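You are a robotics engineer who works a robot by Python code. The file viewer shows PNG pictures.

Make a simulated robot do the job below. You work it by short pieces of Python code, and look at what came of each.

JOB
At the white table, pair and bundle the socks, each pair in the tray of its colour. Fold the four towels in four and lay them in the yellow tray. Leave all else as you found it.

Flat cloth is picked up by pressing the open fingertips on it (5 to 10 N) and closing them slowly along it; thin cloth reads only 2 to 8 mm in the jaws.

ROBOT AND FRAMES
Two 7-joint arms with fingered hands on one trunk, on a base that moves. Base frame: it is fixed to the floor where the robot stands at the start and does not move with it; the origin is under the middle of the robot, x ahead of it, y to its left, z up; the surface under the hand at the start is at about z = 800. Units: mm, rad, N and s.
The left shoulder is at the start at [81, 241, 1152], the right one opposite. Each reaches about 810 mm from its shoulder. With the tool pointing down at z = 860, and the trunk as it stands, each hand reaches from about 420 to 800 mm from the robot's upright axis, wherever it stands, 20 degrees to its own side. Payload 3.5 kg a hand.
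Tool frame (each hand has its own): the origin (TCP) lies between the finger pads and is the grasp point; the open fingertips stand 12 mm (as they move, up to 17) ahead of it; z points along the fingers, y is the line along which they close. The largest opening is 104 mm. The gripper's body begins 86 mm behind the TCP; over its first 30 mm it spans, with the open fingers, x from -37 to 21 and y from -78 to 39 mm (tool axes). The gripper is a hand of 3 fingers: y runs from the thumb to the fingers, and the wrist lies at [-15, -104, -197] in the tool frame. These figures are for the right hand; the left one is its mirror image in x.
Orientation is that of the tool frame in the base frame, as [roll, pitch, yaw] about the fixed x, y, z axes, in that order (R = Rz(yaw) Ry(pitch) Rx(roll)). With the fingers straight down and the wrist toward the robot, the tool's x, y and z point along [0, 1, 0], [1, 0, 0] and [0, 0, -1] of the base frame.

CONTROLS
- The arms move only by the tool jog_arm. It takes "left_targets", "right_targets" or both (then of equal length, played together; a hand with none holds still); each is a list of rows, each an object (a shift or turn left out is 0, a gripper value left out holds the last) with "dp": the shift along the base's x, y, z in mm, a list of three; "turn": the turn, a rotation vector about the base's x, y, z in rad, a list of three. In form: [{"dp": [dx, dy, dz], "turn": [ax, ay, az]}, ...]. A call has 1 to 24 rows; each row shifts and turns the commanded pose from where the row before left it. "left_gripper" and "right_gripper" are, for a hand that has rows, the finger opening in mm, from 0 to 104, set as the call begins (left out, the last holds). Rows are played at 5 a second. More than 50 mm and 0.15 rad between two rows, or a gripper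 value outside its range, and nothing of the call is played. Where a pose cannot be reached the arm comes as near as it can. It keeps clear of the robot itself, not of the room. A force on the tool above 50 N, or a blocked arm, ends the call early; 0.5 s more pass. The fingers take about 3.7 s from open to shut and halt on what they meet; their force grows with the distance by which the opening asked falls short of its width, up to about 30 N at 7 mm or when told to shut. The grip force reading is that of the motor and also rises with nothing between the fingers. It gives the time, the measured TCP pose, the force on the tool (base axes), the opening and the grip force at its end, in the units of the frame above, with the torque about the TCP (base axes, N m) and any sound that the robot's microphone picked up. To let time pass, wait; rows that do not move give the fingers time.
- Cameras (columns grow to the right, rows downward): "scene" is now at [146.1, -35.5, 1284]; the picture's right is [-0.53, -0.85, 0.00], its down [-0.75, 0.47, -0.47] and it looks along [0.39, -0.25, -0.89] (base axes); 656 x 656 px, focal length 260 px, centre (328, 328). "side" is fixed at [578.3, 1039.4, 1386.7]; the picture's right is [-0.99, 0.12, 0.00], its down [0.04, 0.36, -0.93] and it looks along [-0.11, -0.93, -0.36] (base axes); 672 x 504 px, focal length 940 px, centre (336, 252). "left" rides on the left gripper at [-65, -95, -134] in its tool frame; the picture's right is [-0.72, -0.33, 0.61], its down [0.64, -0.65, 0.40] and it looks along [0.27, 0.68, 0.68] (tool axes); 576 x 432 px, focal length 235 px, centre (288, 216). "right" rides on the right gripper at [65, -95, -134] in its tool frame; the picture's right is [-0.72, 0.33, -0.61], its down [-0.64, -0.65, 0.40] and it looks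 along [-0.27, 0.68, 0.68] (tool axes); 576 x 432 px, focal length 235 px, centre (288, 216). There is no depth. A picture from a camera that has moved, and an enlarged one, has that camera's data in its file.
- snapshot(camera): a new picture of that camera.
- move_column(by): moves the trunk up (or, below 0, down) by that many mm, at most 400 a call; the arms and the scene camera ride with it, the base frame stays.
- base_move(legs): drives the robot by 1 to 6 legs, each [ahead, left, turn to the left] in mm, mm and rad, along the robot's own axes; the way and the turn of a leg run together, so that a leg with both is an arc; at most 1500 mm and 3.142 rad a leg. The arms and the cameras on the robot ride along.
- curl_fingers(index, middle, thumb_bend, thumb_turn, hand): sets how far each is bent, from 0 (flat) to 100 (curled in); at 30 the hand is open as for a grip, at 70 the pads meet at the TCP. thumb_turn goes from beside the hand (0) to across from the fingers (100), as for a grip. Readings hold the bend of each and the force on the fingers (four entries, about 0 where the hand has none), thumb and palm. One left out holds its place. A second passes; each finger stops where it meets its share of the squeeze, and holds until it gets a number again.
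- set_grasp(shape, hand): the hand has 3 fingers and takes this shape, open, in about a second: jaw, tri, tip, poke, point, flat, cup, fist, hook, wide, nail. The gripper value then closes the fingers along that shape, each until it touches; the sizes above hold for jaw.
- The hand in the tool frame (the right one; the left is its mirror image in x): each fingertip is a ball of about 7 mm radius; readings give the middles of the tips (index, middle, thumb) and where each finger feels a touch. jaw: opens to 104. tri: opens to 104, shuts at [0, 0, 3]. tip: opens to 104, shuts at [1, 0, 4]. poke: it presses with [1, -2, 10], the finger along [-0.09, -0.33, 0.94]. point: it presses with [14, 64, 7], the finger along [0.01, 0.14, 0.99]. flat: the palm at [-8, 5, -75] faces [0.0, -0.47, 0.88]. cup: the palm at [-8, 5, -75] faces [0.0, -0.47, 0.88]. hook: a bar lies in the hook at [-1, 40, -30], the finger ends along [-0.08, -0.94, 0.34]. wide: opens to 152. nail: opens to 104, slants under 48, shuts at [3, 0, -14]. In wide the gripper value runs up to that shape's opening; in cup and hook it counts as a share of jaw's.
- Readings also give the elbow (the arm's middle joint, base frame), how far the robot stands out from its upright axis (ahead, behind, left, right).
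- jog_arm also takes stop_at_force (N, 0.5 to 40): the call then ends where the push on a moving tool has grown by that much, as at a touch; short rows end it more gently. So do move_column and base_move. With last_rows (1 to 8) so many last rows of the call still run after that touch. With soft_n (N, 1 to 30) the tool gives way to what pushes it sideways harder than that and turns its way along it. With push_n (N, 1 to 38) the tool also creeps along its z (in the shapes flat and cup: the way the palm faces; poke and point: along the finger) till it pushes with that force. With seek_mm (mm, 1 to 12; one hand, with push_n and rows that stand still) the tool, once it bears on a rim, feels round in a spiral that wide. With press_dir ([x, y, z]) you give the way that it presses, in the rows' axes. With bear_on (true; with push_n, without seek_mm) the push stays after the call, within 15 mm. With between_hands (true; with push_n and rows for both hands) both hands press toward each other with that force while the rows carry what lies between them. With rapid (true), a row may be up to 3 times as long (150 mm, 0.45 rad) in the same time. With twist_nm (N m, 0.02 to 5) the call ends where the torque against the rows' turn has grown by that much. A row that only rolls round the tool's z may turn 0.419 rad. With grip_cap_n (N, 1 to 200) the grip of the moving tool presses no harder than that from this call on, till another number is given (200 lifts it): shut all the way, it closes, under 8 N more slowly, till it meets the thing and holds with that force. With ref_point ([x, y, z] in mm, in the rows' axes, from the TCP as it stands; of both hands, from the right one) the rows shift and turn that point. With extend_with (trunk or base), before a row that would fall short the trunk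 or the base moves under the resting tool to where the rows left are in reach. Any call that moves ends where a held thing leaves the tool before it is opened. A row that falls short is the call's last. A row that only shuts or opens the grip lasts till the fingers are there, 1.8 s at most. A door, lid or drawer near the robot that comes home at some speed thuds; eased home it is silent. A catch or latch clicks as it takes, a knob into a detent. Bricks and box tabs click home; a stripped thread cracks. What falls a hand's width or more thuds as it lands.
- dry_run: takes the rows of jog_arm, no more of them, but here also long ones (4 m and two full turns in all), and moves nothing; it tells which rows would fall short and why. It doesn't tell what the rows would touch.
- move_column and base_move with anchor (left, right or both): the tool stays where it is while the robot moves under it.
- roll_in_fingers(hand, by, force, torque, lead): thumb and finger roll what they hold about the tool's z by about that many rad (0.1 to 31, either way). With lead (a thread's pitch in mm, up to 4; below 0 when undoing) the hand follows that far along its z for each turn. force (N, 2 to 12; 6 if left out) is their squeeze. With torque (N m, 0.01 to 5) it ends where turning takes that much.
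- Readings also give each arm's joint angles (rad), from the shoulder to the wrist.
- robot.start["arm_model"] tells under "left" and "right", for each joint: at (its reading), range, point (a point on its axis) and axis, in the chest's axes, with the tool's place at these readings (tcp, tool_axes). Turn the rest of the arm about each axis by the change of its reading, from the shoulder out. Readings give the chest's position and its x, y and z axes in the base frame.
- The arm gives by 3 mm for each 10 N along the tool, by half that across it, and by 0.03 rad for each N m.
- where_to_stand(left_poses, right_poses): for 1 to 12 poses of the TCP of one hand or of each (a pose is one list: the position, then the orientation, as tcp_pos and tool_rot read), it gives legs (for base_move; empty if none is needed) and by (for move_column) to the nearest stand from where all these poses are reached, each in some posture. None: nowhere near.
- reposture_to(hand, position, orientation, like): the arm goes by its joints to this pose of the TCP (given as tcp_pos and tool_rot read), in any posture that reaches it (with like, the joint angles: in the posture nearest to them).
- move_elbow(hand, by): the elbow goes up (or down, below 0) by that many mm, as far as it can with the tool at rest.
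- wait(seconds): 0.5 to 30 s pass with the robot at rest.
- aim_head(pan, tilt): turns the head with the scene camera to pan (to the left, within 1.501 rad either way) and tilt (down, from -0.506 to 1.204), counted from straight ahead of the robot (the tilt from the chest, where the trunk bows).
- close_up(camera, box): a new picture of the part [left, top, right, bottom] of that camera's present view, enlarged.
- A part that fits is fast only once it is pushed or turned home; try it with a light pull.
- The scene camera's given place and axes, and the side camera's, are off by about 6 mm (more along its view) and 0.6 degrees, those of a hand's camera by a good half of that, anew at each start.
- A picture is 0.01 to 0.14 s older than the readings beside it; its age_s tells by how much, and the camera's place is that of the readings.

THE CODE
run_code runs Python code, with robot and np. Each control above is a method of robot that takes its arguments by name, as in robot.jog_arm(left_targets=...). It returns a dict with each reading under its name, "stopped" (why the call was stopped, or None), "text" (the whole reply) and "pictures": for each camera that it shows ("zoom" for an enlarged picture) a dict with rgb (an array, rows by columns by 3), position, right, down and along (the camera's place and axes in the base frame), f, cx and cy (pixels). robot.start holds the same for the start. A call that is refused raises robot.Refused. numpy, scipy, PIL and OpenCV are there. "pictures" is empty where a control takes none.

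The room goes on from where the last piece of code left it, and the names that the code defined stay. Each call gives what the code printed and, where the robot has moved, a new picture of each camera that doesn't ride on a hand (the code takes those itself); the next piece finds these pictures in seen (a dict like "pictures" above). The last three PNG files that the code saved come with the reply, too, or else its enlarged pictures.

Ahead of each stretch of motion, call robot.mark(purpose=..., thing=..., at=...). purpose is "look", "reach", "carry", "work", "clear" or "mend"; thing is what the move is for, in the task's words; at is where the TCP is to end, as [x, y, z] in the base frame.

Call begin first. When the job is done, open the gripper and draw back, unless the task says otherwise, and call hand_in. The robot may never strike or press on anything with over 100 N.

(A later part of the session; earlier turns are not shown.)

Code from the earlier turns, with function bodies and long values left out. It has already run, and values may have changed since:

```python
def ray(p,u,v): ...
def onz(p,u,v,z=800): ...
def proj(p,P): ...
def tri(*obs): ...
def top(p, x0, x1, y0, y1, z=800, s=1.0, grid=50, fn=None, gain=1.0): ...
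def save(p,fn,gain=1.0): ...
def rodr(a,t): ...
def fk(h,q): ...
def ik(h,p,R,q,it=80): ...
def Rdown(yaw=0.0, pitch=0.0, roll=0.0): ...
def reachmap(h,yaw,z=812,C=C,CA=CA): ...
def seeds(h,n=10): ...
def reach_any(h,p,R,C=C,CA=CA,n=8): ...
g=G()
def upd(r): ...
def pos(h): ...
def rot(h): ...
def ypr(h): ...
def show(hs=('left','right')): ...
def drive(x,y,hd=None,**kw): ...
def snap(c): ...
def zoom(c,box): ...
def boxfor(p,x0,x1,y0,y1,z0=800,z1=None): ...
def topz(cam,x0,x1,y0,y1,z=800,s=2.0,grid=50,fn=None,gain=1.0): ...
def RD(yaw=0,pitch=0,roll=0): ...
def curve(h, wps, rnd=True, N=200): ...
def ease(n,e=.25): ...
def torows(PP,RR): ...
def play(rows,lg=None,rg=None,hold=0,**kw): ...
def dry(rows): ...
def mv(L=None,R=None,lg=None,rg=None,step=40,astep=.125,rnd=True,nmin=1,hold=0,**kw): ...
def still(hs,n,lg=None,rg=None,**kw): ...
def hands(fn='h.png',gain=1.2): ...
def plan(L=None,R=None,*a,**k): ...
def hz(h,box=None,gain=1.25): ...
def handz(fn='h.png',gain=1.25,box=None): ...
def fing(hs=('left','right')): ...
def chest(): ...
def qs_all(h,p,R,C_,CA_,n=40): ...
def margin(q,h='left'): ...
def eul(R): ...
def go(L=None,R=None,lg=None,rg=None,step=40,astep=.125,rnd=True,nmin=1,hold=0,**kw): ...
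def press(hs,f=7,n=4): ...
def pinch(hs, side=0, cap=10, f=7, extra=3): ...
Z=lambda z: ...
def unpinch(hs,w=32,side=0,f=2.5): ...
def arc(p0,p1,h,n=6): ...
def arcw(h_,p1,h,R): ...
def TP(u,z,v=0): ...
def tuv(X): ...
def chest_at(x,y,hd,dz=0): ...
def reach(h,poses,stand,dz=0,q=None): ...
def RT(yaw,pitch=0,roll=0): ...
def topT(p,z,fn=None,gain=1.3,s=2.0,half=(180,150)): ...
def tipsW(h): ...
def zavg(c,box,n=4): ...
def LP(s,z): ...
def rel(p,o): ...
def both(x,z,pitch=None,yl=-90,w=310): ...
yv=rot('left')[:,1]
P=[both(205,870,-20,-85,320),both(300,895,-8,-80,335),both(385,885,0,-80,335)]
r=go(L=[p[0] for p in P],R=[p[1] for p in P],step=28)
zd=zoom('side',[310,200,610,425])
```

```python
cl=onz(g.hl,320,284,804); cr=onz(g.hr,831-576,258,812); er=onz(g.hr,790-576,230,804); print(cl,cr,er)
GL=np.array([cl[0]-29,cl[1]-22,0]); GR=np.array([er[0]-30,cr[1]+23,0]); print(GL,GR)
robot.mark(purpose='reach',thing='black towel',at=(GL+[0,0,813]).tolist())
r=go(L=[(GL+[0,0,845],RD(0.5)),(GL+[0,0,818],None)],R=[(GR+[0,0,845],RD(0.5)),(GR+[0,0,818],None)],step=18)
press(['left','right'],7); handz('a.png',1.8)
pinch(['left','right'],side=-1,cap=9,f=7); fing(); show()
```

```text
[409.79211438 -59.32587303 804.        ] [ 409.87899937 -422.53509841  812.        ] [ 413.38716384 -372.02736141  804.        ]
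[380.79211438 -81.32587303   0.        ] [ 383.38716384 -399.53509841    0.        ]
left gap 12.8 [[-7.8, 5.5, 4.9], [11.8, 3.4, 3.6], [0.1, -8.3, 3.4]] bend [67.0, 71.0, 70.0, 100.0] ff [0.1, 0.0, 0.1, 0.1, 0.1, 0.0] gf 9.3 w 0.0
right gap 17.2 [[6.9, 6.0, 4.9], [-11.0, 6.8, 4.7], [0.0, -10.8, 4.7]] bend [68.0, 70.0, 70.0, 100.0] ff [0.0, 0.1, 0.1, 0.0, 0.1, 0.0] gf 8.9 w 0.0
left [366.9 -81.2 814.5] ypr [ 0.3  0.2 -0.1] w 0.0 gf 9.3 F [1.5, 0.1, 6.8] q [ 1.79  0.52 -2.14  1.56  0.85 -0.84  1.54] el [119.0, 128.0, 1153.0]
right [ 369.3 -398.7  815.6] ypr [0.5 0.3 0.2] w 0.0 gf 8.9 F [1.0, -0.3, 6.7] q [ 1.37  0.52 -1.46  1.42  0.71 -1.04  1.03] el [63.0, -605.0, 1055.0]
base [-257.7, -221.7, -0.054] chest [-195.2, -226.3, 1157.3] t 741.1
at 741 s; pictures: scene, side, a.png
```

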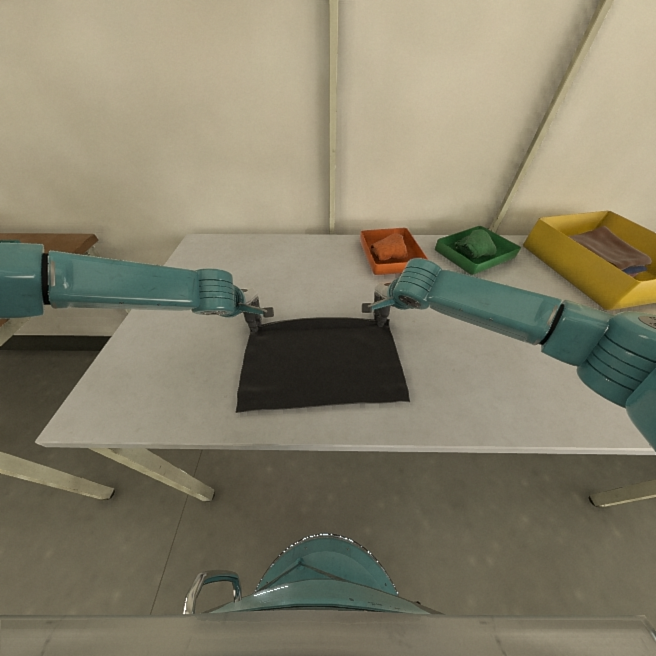

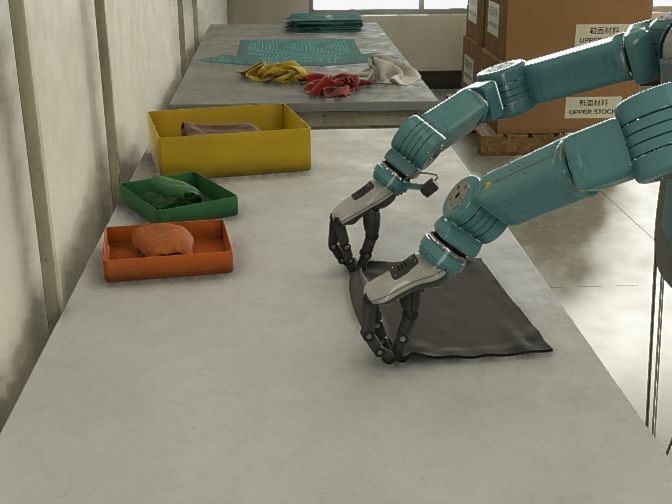

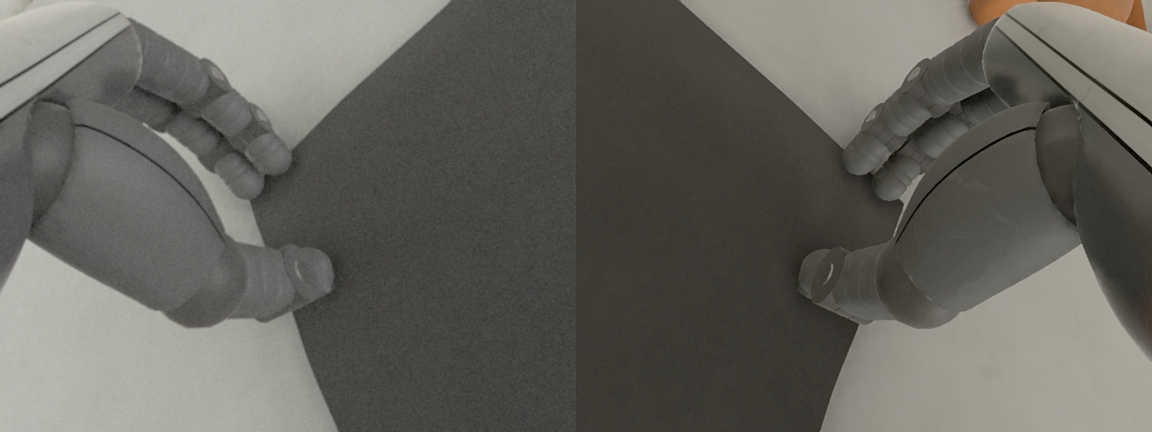

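```python
tL=np.array([186,-85,835.]); tR=np.array([190,-399,835.])
robot.mark(purpose='work',thing='black towel',at=tL.tolist())
r=go(L=arcw('left',tL,76,RD(0.5,31)),R=arcw('right',tR,76,RD(0.5,33)),step=22); print(r['stopped']); fing(); show()
zd=zoom('side',[380,200,650,402]); save(zd,'b.png',1.8)
robot.mark(purpose='clear',thing='black towel',at=[200,10,940])
r=still(['left','right'],4,lg=24,rg=24)
pl,pr_=pos('left'),pos('right')
WL=[(pl+[-24,2,7],RD(0,19)),(pl+[-48,14,24],RD(0,5)),(pl+[-30,45,72],RD(0,0)),(np.array([210,10,945.]),RD(0,0))]
WR=[(pr_+[-24,-2,7],RD(0,21)),(pr_+[-48,-15,24],RD(0,7)),(pr_+[-33,-40,72],RD(8,2)),(np.array([212,-420,940.]),RD(32,0))]
r=go(L=WL,R=WR,step=22); print(r['stopped']); show()
q=topz('scene',100,360,-460,0,z=807,s=1.9,fn='a.png',gain=2.0)
zd=zoom('side',[380,220,620,400]); save(zd,'c.png',1.8)
```

```text
None
left gap 13.2 [[-6.0, 6.0, 4.7], [11.4, 4.9, 3.6], [0.9, -7.7, 4.7]] bend [67.0, 70.0, 70.0, 100.0] ff [0.1, 0.1, 0.1, 0.1, 0.1, 0.1] gf 9.0 w 0.0
right gap 16.1 [[6.9, 6.0, 4.9], [-11.0, 6.8, 4.7], [0.0, -9.7, 4.6]] bend [67.0, 69.0, 70.0, 100.0] ff [0.0, 0.0, 0.0, 0.0, 0.0, 0.1] gf 8.9 w 0.0
left [185.9 -84.6 831.3] ypr [ 0.7 30.8  0. ] w 0.0 gf 9.0 F [0.8, 0.6, 0.2] q [ 1.41  0.68 -2.2   2.37 -0.31 -1.8   2.04] el [77.0, 172.0, 1057.0]
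right [ 189.9 -398.9  831.4] ypr [ 0.6 32.4 -0.2] w 0.0 gf 8.9 F [0.3, 0.7, -0.9] q [ 0.99  0.86 -1.7   2.32 -0.49 -1.45  1.67] el [-42.0, -686.0, 1003.0]
base [-257.7, -221.7, -0.054] chest [-194.3, -226.3, 1157.1] t 745.0
Traceback (most recent call last):
  File "code194", line 10, in <module>
    r=go(L=WL,R=WR,step=22); print(r['stopped']); show()
  File "code18", line 5, in go
    if 'short' in t: raise Exception(t)
                     ^^^^^^^^^^^^^^^^^^
Exception: left hand would fall short: row 4, 5, 6, 7, 8 (row 4: joint 4 at its end (1 is at the shoulder); short by 10.0 mm and 0.052 rad; another posture of the arm reaches the last pose; with extend_with the robot looks for a place from which the rows are in reach)
left fingertips at the last pose, as now bent (base frame): [[229.0, 4.0, 941.0], [229.0, 21.0, 941.0], [190.0, 10.0, 942.0]]
right fingertips at the last pose, as now bent (base frame): [[225.0, -405.0, 935.0], [234.0, -419.0, 935.0], [195.0, -431.0, 936.0]]
at 747 s; pictures: scene, side, b.png
```

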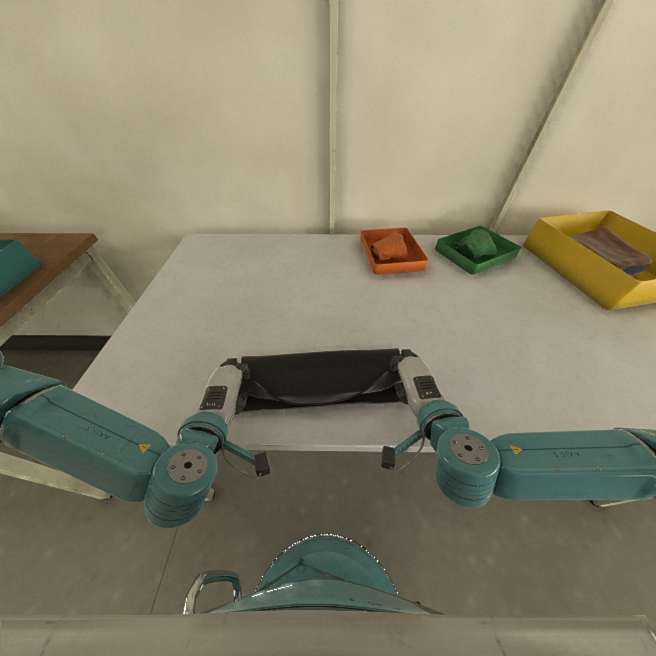

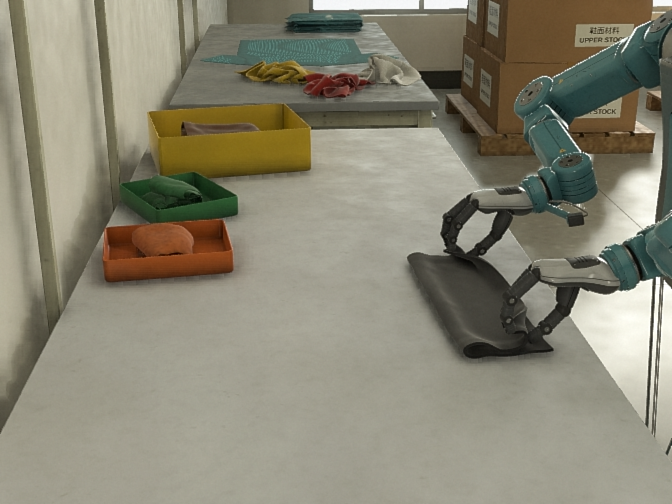

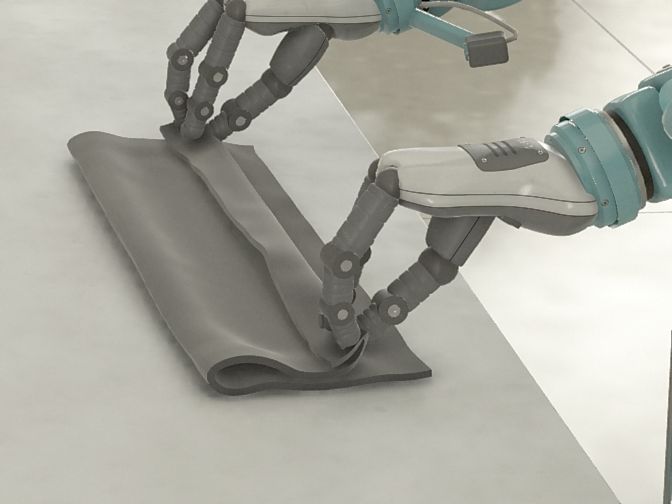

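```python
pl,pr_=pos('left'),pos('right')
WL=[(pl+[-16,3,7],RD(2,15)),(pl+[-40,16,22],RD(4,-6)),(pl+[-28,48,66],RD(4,-10)),(np.array([225,10,945.]),RD(0,-3))]
WR=[(pr_+[-18,-3,7],RD(0,17)),(pr_+[-42,-16,22],RD(2,-2)),(pr_+[-28,-42,68],RD(12,-4)),(np.array([215,-420,940.]),RD(34,0))]
r=go(L=WL,R=WR,step=22); print(r['stopped']); show()
q=topz('scene',100,360,-460,0,z=807,s=1.9,fn='a.png',gain=2.0)
zd=zoom('side',[380,220,620,400]); save(zd,'c.png',1.8)
```

```text
None
left [224.8  10.8 945. ] ypr [ 0.1 -2.9  0. ] w 25.3 gf 0.1 F [0.1, 0.0, 0.8] q [ 1.77  1.17 -1.64  2.29  0.99 -1.32  1.26] el [-4.0, 271.0, 1157.0]
right [ 215.4 -419.8  939.9] ypr [34.1  0.3 -0.1] w 23.9 gf 0.1 F [-0.5, 0.0, 0.2] q [ 1.48  1.02 -1.32  2.15  1.15 -1.09  0.53] el [-24.0, -719.0, 1114.0]
base [-257.7, -221.7, -0.054] chest [-194.6, -226.3, 1157.8] t 750.2
at 750 s; pictures: scene, side, a.png, c.png
```

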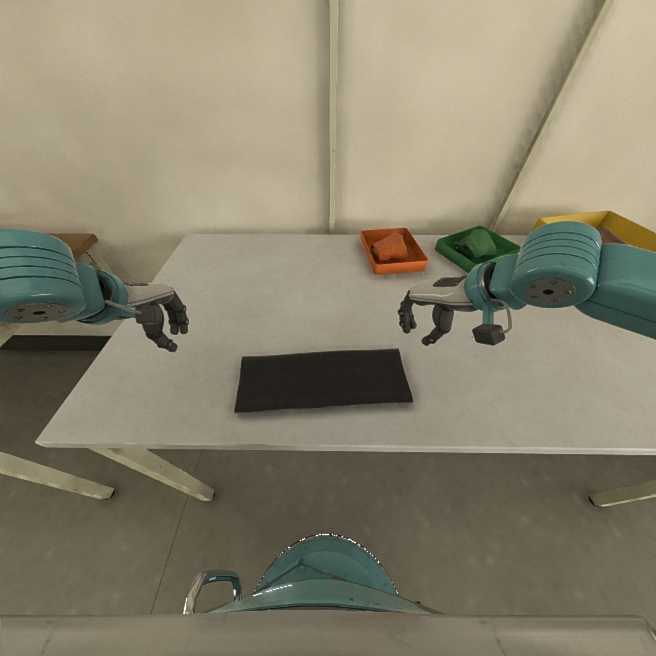

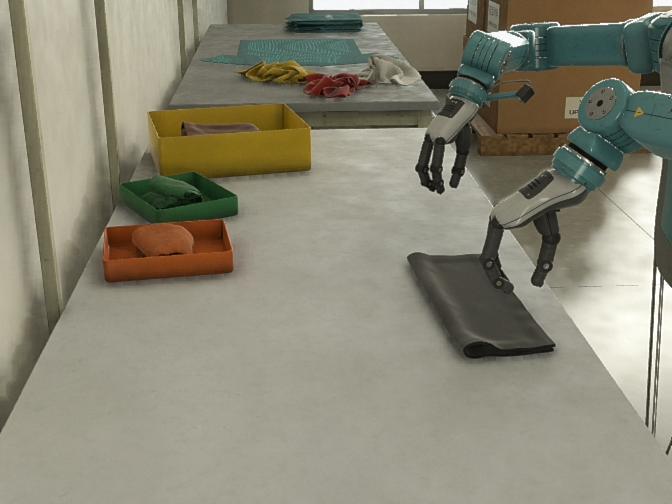

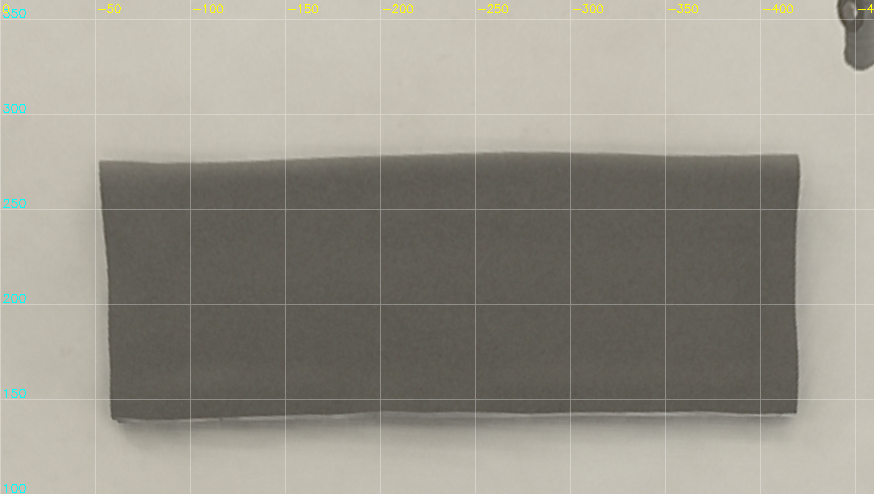

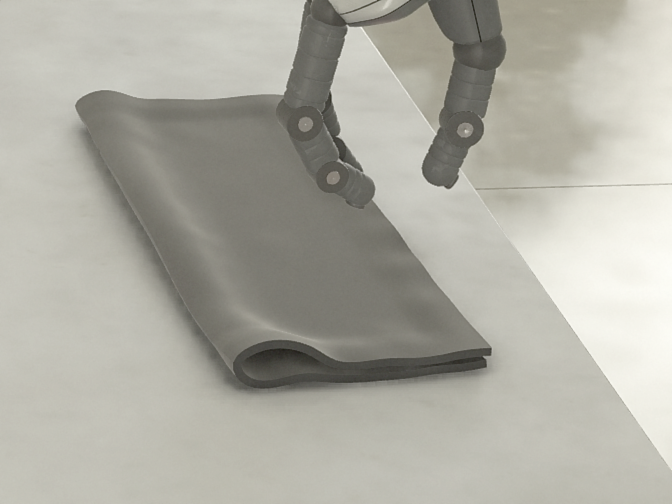

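```python
import inspect
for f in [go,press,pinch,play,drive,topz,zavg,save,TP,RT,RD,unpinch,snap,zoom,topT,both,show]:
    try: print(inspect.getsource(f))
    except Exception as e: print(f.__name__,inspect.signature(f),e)
show(['left','right'])
topz('scene',60,420,-520,40,805,2,'a.png',1.8)
```

```text
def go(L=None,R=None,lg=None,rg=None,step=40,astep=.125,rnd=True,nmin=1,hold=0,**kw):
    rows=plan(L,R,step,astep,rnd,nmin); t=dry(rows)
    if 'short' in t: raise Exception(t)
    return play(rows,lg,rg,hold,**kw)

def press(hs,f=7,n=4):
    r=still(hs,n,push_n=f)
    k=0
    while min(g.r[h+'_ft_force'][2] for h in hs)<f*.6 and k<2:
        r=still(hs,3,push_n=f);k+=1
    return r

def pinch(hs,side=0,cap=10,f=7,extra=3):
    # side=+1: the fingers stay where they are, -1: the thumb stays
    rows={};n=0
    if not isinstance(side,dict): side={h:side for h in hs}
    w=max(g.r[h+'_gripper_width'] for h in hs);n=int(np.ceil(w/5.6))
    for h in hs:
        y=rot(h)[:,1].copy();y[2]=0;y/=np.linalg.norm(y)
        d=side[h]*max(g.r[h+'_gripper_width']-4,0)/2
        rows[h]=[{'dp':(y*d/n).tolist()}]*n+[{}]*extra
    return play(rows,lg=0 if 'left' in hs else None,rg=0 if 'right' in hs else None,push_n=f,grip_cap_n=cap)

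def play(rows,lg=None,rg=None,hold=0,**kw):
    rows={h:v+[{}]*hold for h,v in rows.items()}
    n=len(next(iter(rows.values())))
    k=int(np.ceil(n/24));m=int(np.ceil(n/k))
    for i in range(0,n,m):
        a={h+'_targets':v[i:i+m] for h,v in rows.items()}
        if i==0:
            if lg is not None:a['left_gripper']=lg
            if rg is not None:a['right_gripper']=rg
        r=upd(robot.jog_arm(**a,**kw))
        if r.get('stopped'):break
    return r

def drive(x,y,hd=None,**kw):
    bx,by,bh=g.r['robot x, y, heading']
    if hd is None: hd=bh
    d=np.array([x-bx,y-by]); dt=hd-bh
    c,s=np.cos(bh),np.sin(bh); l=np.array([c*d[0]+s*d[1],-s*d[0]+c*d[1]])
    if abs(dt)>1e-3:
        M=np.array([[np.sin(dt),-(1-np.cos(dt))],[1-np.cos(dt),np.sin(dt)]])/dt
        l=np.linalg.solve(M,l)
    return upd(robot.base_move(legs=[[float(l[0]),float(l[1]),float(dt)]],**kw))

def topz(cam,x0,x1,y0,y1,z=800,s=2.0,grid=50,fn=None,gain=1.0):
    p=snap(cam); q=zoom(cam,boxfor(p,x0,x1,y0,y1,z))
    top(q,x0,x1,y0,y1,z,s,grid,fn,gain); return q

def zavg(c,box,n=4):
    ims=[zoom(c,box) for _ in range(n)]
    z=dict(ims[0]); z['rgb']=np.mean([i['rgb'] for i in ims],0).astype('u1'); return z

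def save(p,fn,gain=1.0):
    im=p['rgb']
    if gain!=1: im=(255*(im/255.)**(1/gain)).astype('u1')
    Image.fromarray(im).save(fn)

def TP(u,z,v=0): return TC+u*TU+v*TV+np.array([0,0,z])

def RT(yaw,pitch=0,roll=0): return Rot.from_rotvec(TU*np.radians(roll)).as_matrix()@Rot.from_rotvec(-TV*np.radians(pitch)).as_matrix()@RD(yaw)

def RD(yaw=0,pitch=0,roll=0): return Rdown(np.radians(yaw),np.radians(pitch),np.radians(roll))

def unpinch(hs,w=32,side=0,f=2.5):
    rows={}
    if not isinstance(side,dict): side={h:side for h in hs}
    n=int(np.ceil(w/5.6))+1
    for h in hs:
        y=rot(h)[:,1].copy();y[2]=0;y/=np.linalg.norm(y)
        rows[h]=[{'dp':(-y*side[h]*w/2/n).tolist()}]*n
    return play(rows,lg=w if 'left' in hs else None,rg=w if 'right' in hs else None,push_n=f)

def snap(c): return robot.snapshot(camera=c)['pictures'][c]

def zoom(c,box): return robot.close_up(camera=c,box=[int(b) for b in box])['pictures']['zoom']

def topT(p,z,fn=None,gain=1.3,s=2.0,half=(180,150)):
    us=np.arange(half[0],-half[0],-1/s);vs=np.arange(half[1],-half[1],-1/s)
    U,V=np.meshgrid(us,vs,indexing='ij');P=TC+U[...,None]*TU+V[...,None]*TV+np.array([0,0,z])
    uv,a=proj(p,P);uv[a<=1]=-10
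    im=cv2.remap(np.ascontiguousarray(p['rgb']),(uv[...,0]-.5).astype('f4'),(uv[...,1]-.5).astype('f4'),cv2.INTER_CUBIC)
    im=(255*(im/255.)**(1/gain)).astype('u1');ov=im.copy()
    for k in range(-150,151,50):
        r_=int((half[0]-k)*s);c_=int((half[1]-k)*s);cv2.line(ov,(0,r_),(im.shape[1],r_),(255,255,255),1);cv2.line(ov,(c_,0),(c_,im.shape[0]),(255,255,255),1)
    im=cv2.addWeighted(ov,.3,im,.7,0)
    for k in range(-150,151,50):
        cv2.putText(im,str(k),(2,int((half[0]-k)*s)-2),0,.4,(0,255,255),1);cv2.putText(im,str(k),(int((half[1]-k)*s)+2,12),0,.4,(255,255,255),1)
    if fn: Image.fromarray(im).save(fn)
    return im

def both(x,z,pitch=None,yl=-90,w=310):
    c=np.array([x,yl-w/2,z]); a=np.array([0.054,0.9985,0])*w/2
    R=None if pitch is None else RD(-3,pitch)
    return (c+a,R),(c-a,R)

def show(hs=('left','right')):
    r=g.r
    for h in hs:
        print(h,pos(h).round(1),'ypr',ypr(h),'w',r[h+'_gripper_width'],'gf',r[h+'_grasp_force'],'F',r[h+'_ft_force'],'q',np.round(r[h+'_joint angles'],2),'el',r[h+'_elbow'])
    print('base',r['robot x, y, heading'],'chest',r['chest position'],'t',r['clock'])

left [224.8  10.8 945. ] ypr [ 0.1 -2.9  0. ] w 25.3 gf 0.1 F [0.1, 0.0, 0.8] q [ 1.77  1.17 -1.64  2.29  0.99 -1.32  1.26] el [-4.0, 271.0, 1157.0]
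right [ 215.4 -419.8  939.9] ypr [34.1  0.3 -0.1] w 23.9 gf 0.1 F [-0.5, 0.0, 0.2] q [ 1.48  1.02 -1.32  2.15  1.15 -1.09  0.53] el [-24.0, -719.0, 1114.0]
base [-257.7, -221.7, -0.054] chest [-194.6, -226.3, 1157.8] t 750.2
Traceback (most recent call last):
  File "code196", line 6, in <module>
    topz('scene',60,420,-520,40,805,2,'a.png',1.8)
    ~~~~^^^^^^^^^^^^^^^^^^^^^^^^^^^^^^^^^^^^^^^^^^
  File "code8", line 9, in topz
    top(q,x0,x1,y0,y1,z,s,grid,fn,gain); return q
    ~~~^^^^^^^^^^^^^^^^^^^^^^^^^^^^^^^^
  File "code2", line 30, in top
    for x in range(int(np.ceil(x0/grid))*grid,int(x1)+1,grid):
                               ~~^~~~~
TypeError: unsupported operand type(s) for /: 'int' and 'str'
at 750 s; pictures: 1195_zoom.png
```

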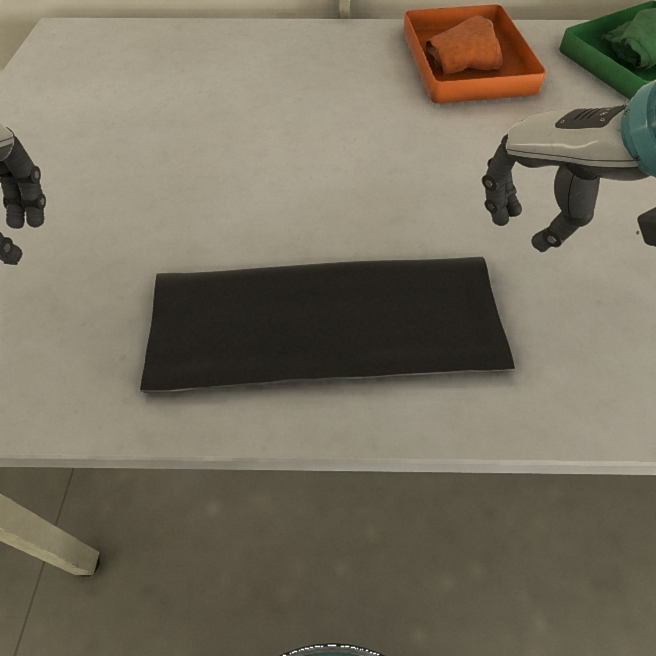

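```python
q=topz('scene',60,420,-520,40,z=805,s=2,fn='a.png',gain=1.8)
show(['left','right'])
```

```text
left [224.8  10.8 945. ] ypr [ 0.1 -2.9  0. ] w 25.3 gf 0.1 F [0.1, 0.0, 0.8] q [ 1.77  1.17 -1.64  2.29  0.99 -1.32  1.26] el [-4.0, 271.0, 1157.0]
right [ 215.4 -419.8  939.9] ypr [34.1  0.3 -0.1] w 23.9 gf 0.1 F [-0.5, 0.0, 0.2] q [ 1.48  1.02 -1.32  2.15  1.15 -1.09  0.53] el [-24.0, -719.0, 1114.0]
base [-257.7, -221.7, -0.054] chest [-194.6, -226.3, 1157.8] t 750.2
at 750 s; pictures: a.png
```

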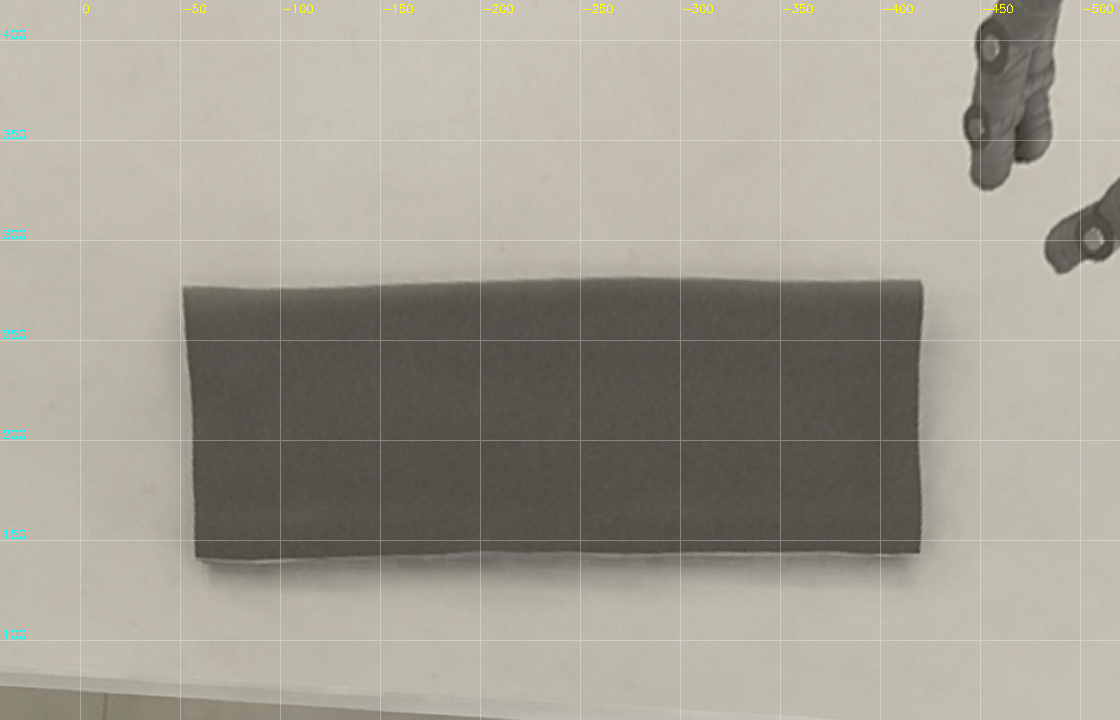

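```python
M=np.array([211.,-242,0])
robot.mark(purpose='reach',thing='black towel, middle of the once-folded strip',at=[211,-242,812])
r=go(R=[(M+[0,-50,900],RD(72)),(M+[0,0,855],RD(90)),(M+[0,0,821],None)],rg=52,step=26,astep=.14)
show(['right'])
press(['right'],7); show(['right'])
robot.mark(purpose='work',thing='black towel: pinch up the middle',at=[211,-242,808])
pinch(['right'],side=0,cap=10,f=7); show(['right']); fing(['right'])
save(zoom('scene',[230,230,430,430]),'a.png',1.6)
save(snap('right'),'b.png',1.6)
```

```text
right [ 210.6 -242.   820.9] ypr [90.  -0.3  0.3] w 49.9 gf 0.2 F [-0.2, -0.3, 0.9] q [ 1.35  0.42 -1.47  1.56  1.57 -0.96 -0.61] el [73.0, -578.0, 1046.0]
base [-257.7, -221.7, -0.054] chest [-194.2, -226.3, 1156.8] t 753.0
right [ 210.6 -241.7  817.4] ypr [89.9 -0.   0.2] w 51.8 gf 0.0 F [-0.7, -0.7, 5.3] q [ 1.34  0.42 -1.47  1.56  1.56 -0.95 -0.61] el [72.0, -578.0, 1043.0]
base [-257.7, -221.7, -0.054] chest [-194.5, -226.4, 1156.8] t 754.4
right [ 211.2 -241.8  817.8] ypr [89.9 -0.1  0.1] w 0.0 gf 10.1 F [0.0, 0.5, 6.9] q [ 1.34  0.42 -1.46  1.56  1.56 -0.95 -0.61] el [72.0, -578.0, 1043.0]
base [-257.7, -221.7, -0.054] chest [-194.5, -226.3, 1156.8] t 759.5
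right gap 21.0 [[6.9, 3.4, 4.1], [-11.4, 4.6, 5.7], [0.5, -17.0, 3.7]] bend [70.0, 70.0, 66.0, 100.0] ff [0.0, 0.1, 0.0, 0.1, 0.0, 0.0] gf 10.1 w 0.0
at 760 s; pictures: scene, side, a.png, b.png
```

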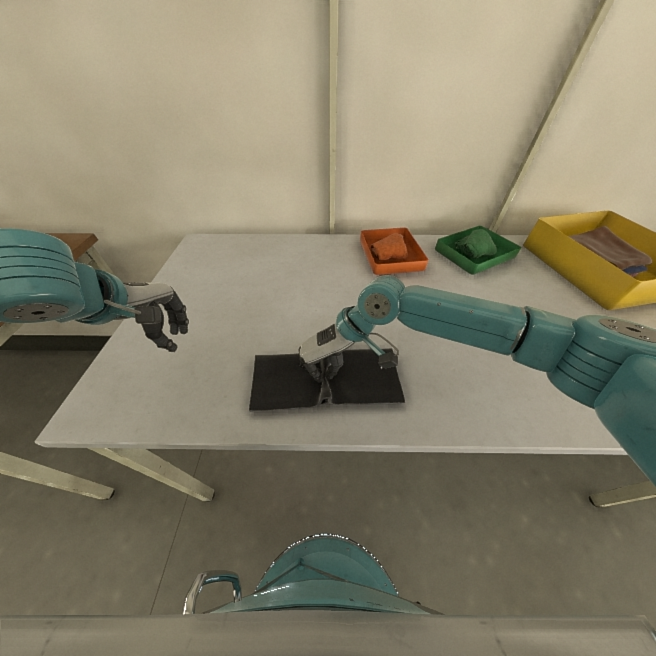

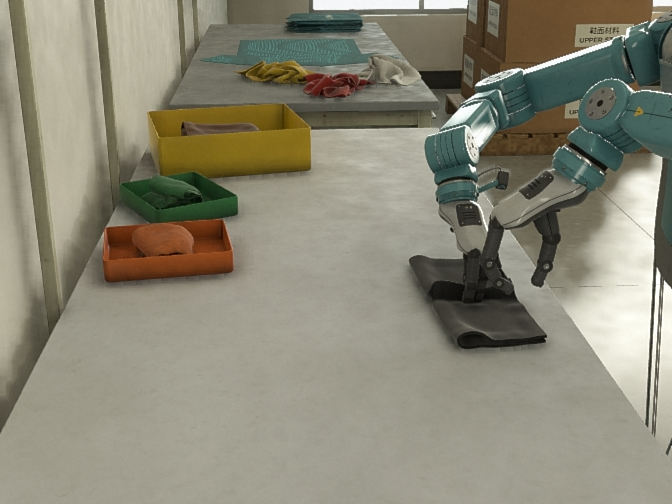

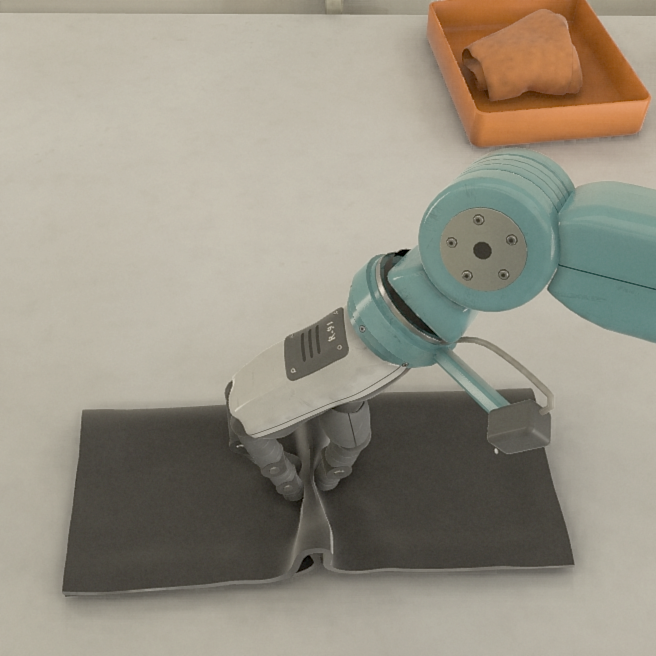

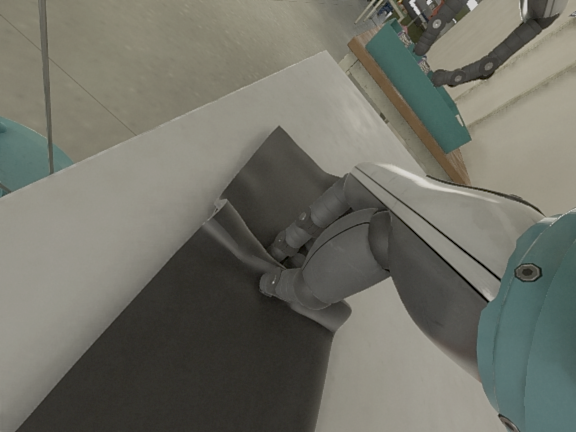

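```python
robot.mark(purpose='work',thing='black towel: lift by the middle to fold it a second time',at=[310,-365,1125])
r=go(R=[(M+[0,0,900],None),(M+[10,-10,1020],RD(78,3)),(np.array([310,-365,1125.]),RD(30,14))],step=22,astep=.11)
show(['right']); fing(['right'])
save(zavg('scene',[280,150,480,350],3),'a.png',1.8)
save(zavg('side',[330,60,570,300],3),'b.png',1.8)
```

```text
right [ 308.7 -365.1 1121.5] ypr [29.9 14.1  0.2] w 0.0 gf 9.9 F [-0.2, 0.9, -0.3] q [ 1.84  0.75 -1.24  1.84  1.29 -1.16  0.56] el [38.0, -667.0, 1185.0]
base [-257.7, -221.7, -0.054] chest [-194.0, -226.3, 1156.2] t 765.1
right gap 18.8 [[7.0, 2.1, 3.7], [-11.1, 4.8, 4.7], [-4.5, -15.3, 3.5]] bend [70.0, 70.0, 67.0, 100.0] ff [0.0, 0.0, 0.1, 0.1, 0.0, 0.1] gf 9.9 w 0.0
at 766 s; pictures: scene, side, a.png, b.png
```

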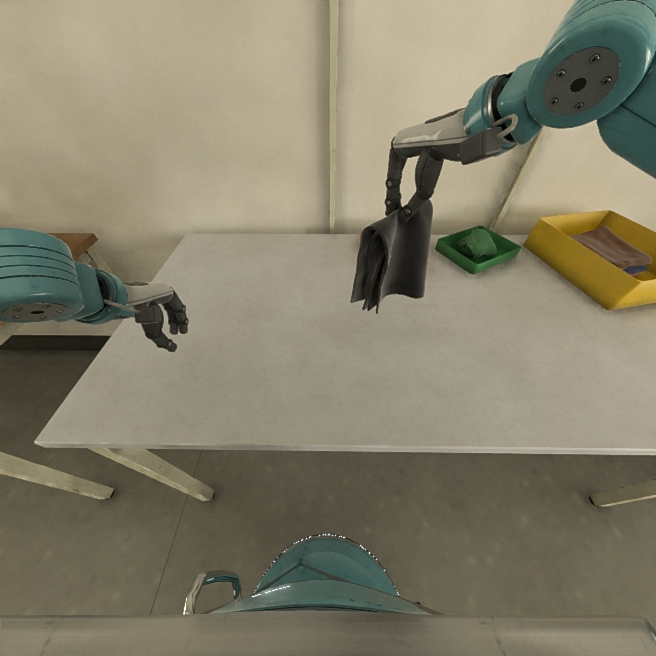

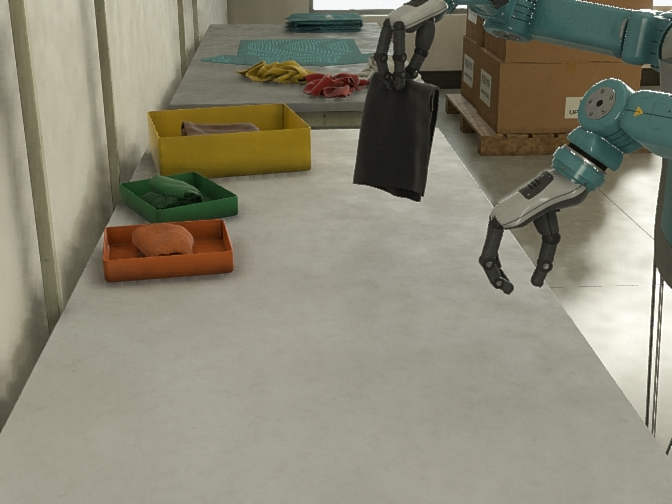

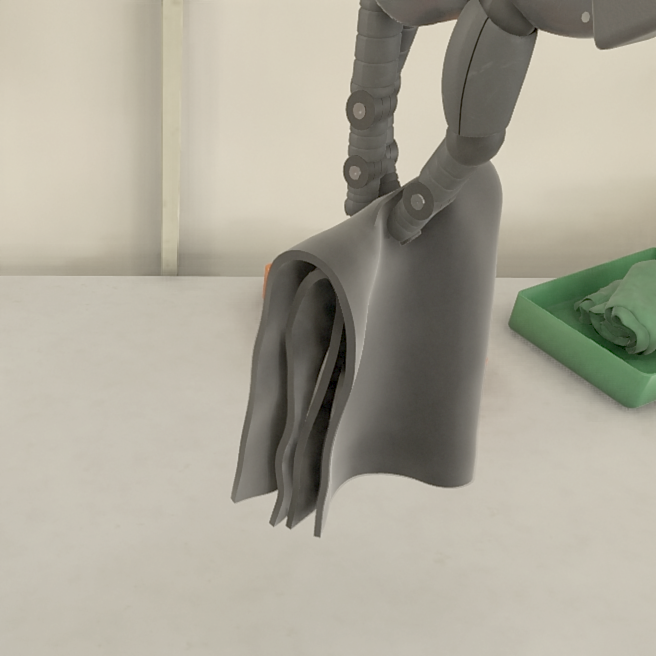

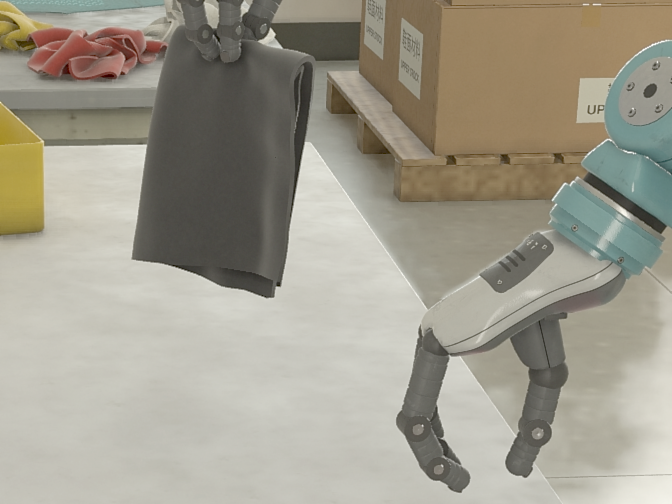

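```python
robot.mark(purpose='carry',thing='black towel, folded in four, to the yellow tray',at=TP(112,1092,8).round().tolist())
r=drive(-100,-965,-0.03); print(r.get('stopped')); show(['right'])
r=go(R=[(TP(112,1092,8),RT(-18,20))],step=24,astep=.1)
show(['right']); fing(['right'])
zs=zavg('scene',[320,160,490,330],3); save(zs,'a.png',1.8)
zd=zavg('side',[100,0,300,150],3); save(zd,'b.png',1.8)
save(snap('right'),'c.png',1.6)
```

```text
None
right [  463.6 -1094.1  1121.5] ypr [31.2 14.   0.2] w 0.0 gf 10.5 F [-0.4, -0.1, -0.6] q [ 1.84  0.75 -1.24  1.84  1.29 -1.16  0.56] el [201.0, -1402.0, 1185.0]
base [-105.5, -962.9, -0.026] chest [-42.3, -967.2, 1156.3] t 769.8
right [  681.4 -1109.2  1092.4] ypr [-16.6  18.1   8.8] w 0.0 gf 9.9 F [-0.5, 0.8, -0.7] q [ 1.83  0.1  -1.35  0.7   0.76 -1.08  1.04] el [271.0, -1222.0, 1186.0]
base [-105.5, -963.2, -0.026] chest [-41.9, -967.7, 1156.0] t 773.0
right gap 18.9 [[7.0, 2.1, 3.7], [-11.1, 4.8, 4.7], [-5.2, -15.5, 3.6]] bend [70.0, 70.0, 67.0, 100.0] ff [0.0, 0.0, 0.0, 0.1, 0.0, 0.0] gf 9.9 w 0.0
at 775 s; pictures: scene, side, a.png, b.png, c.png
```

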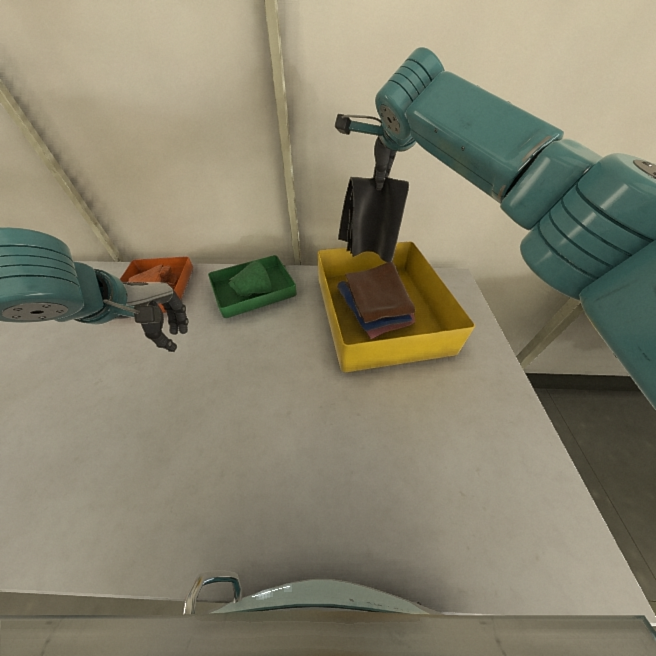

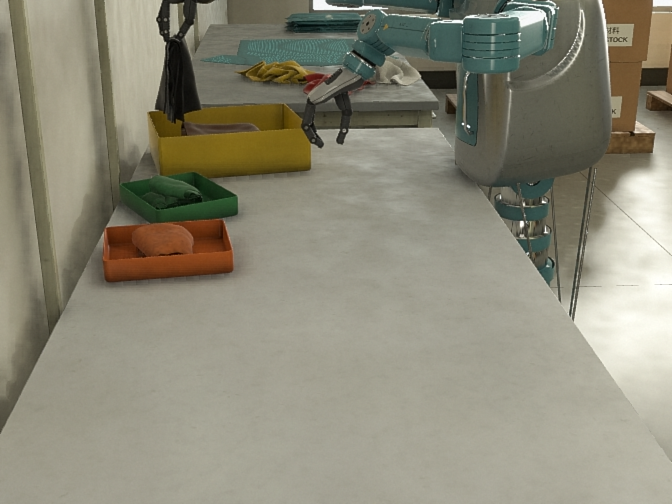

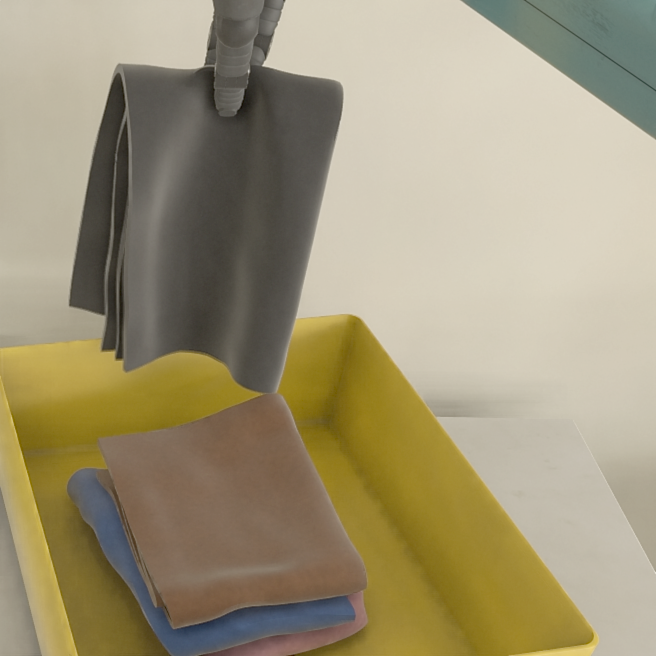

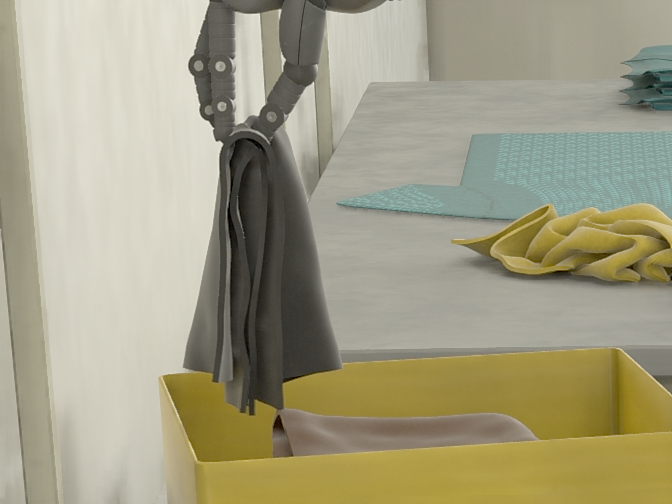

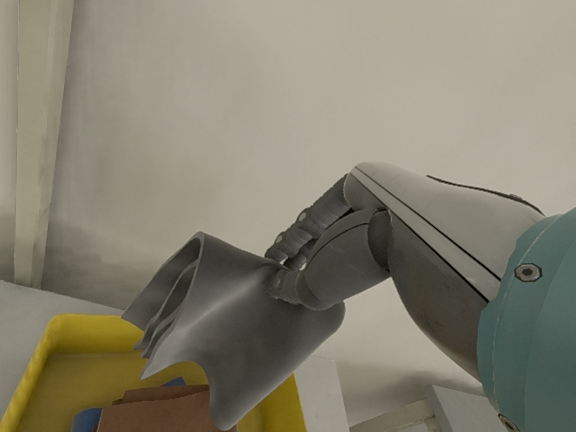

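```python
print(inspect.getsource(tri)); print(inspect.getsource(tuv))
pairs={'farL outer':((70,305),(214,381)),'in1':((103,350),(238,411)),'in2':((115,358),(252,414)),'nearL outer':((125,371),(282,406)),'nearR':((275,393),(343,367)),'topL':((120,66),(245,135)),'topR':((340,84),(280,118))}
for k,(a,b) in pairs.items():
    try:
        res=tri([(zs,a),(zd,b)])
    except Exception as e:
        res=tri(zs,a,zd,b)
    print(k,res)
print(tuv(pos('right')))
```

```text
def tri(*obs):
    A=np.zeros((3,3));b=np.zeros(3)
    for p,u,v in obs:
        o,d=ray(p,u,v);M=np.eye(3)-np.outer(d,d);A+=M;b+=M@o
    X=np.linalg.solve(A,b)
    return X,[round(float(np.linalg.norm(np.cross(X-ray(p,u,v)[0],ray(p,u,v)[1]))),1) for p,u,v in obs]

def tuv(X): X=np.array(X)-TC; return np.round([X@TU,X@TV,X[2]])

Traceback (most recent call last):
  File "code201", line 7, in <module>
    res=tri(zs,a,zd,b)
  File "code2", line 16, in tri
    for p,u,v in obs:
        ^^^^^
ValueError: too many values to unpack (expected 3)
at 775 s; pictures: none, as the robot has not moved
```

```python
for k,(a,b) in pairs.items():
    X,e=tri((zs,*a),(zd,*b)); print(k,tuv(X),e)
print(tuv(pos('right')))
X,e=tri((zs,275,394),(zd,280,409)); print('brown farR',tuv(X),e)
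for nm,uv in {'farL':(100,437),'nearL':(175,627),'nearR':(366,585),'farR':(280,394)}.items():
    print(nm,[tuv(onz(zs,*uv,z)) for z in (850,860)])
```

```text
farL outer [152.  94. 935.] [1.0, 1.0]
in1 [135.  72. 909.] [0.0, 0.0]
in2 [126.  66. 906.] [1.3, 1.3]
nearL outer [106.  64. 909.] [0.7, 0.7]
nearR [ 53. -25. 915.] [1.7, 1.7]
topL [ 121.   76. 1093.] [4.2, 4.2]
topR [  86.  -40. 1087.] [5.2, 5.2]
[ 113.    7. 1092.]
brown farR [ 96. -46. 883.] [1.5, 1.5]
farL [array([114.,  76., 850.]), array([101.,  80., 860.])]
nearL [array([-80.,  73., 850.]), array([-89.,  77., 860.])]
nearR [array([-67., -56., 850.]), array([-76., -50., 860.])]
farR [array([142., -73., 850.]), array([129., -66., 860.])]
at 775 s; pictures: none, as the robot has not moved
```

```python
pr=snap('right'); pl=snap('left')
for k,(a,b) in {'topL':((120,66),(201,233)),'topR':((340,84),(344,305)),'nearR':((275,393),(222,430)),'nearL':((125,371),(141,379)),'farL':((70,305),(121,317))}.items():
    X,e=tri((zs,*a),(pr,*b)); print(k,tuv(X),e)
print('TCP in side',proj(zd,pos('right'))[0],'in scene',proj(zs,pos('right'))[0])
for u,v in [(170,142),(170,-142),(-170,-142)]:
    print((u,v),proj(zd,TP(u,896,v))[0].round(),proj(zs,TP(u,896,v))[0].round())
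zr=zavg('right',[40,272,260,432],3); save(zr,'a.png',1.6)
save(pl,'b.png',1.5)
zd2=zavg('side',[150,95,290,200],4); save(zd2,'c.png',1.4)
```

```text
topL [ 115.   74. 1099.] [3.8, 3.8]
topR [  81.  -39. 1095.] [1.1, 1.1]
nearR [ 47. -22. 921.] [0.2, 0.2]
nearL [ 98.  59. 915.] [6.3, 6.3]
farL [143.  89. 940.] [5.7, 5.7]
TCP in side [244.28676506 113.75021502] in scene [241.61169746  72.64626833]
(170, 142) [196. 458.] [ -2. 349.]
(170, -142) [159. 366.] [365. 313.]
(-170, -142) [620. 340.] [611. 638.]
at 775 s; pictures: a.png, b.png, c.png
```

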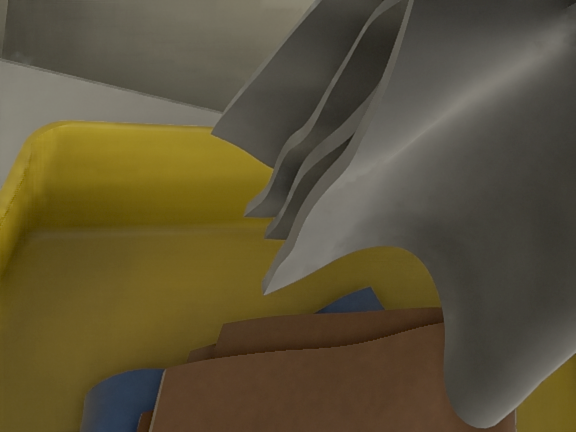

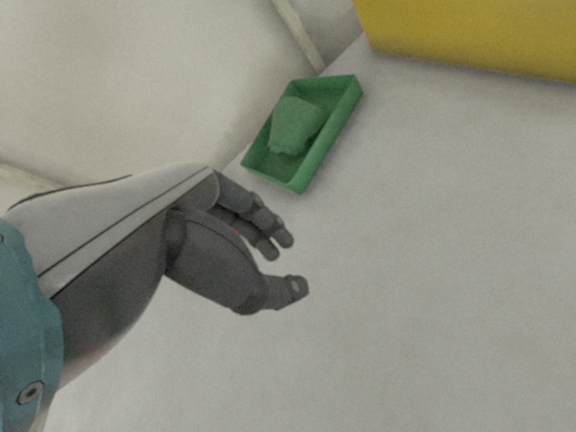

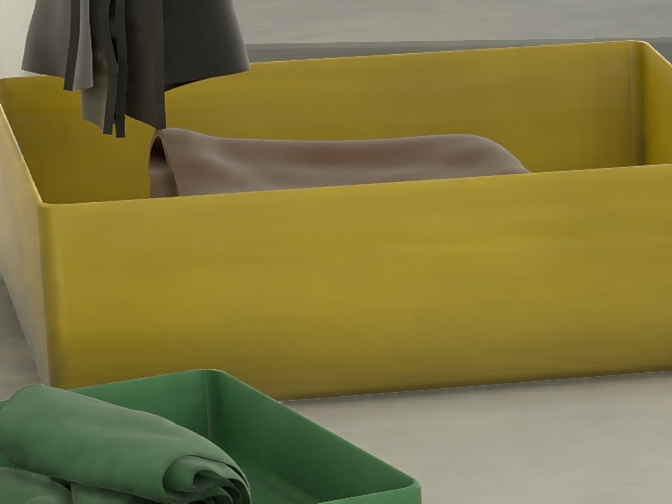

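```python
X,e=tri((zs,100,437),(zr,165,369)); print('brown farL',tuv(X),e)
X,e=tri((zs,70,480),(zr,88,392)); print('blue farL',tuv(X),e)
X,e=tri((zs,190,427),(zr,350,344)); print('brown far mid?',tuv(X),e)
zs2=zavg('scene',[325,245,435,355],4); save(zs2,'a.png',1.4)
zr2=zavg('right',[60,332,200,432],3); save(zr2,'b.png',1.6)
show(['right'])
```

```text
brown farL [ 90.  77. 868.] [5.0, 5.0]
blue farL [ 95.  97. 827.] [5.2, 5.2]
brown far mid? [ 89.  13. 869.] [4.0, 4.0]
right [  681.4 -1109.2  1092.4] ypr [-16.6  18.1   8.8] w 0.0 gf 9.9 F [-0.5, 0.8, -0.7] q [ 1.83  0.1  -1.35  0.7   0.76 -1.08  1.04] el [271.0, -1222.0, 1186.0]
base [-105.5, -963.2, -0.026] chest [-41.9, -967.7, 1156.0] t 773.0
at 775 s; pictures: a.png, b.png
```

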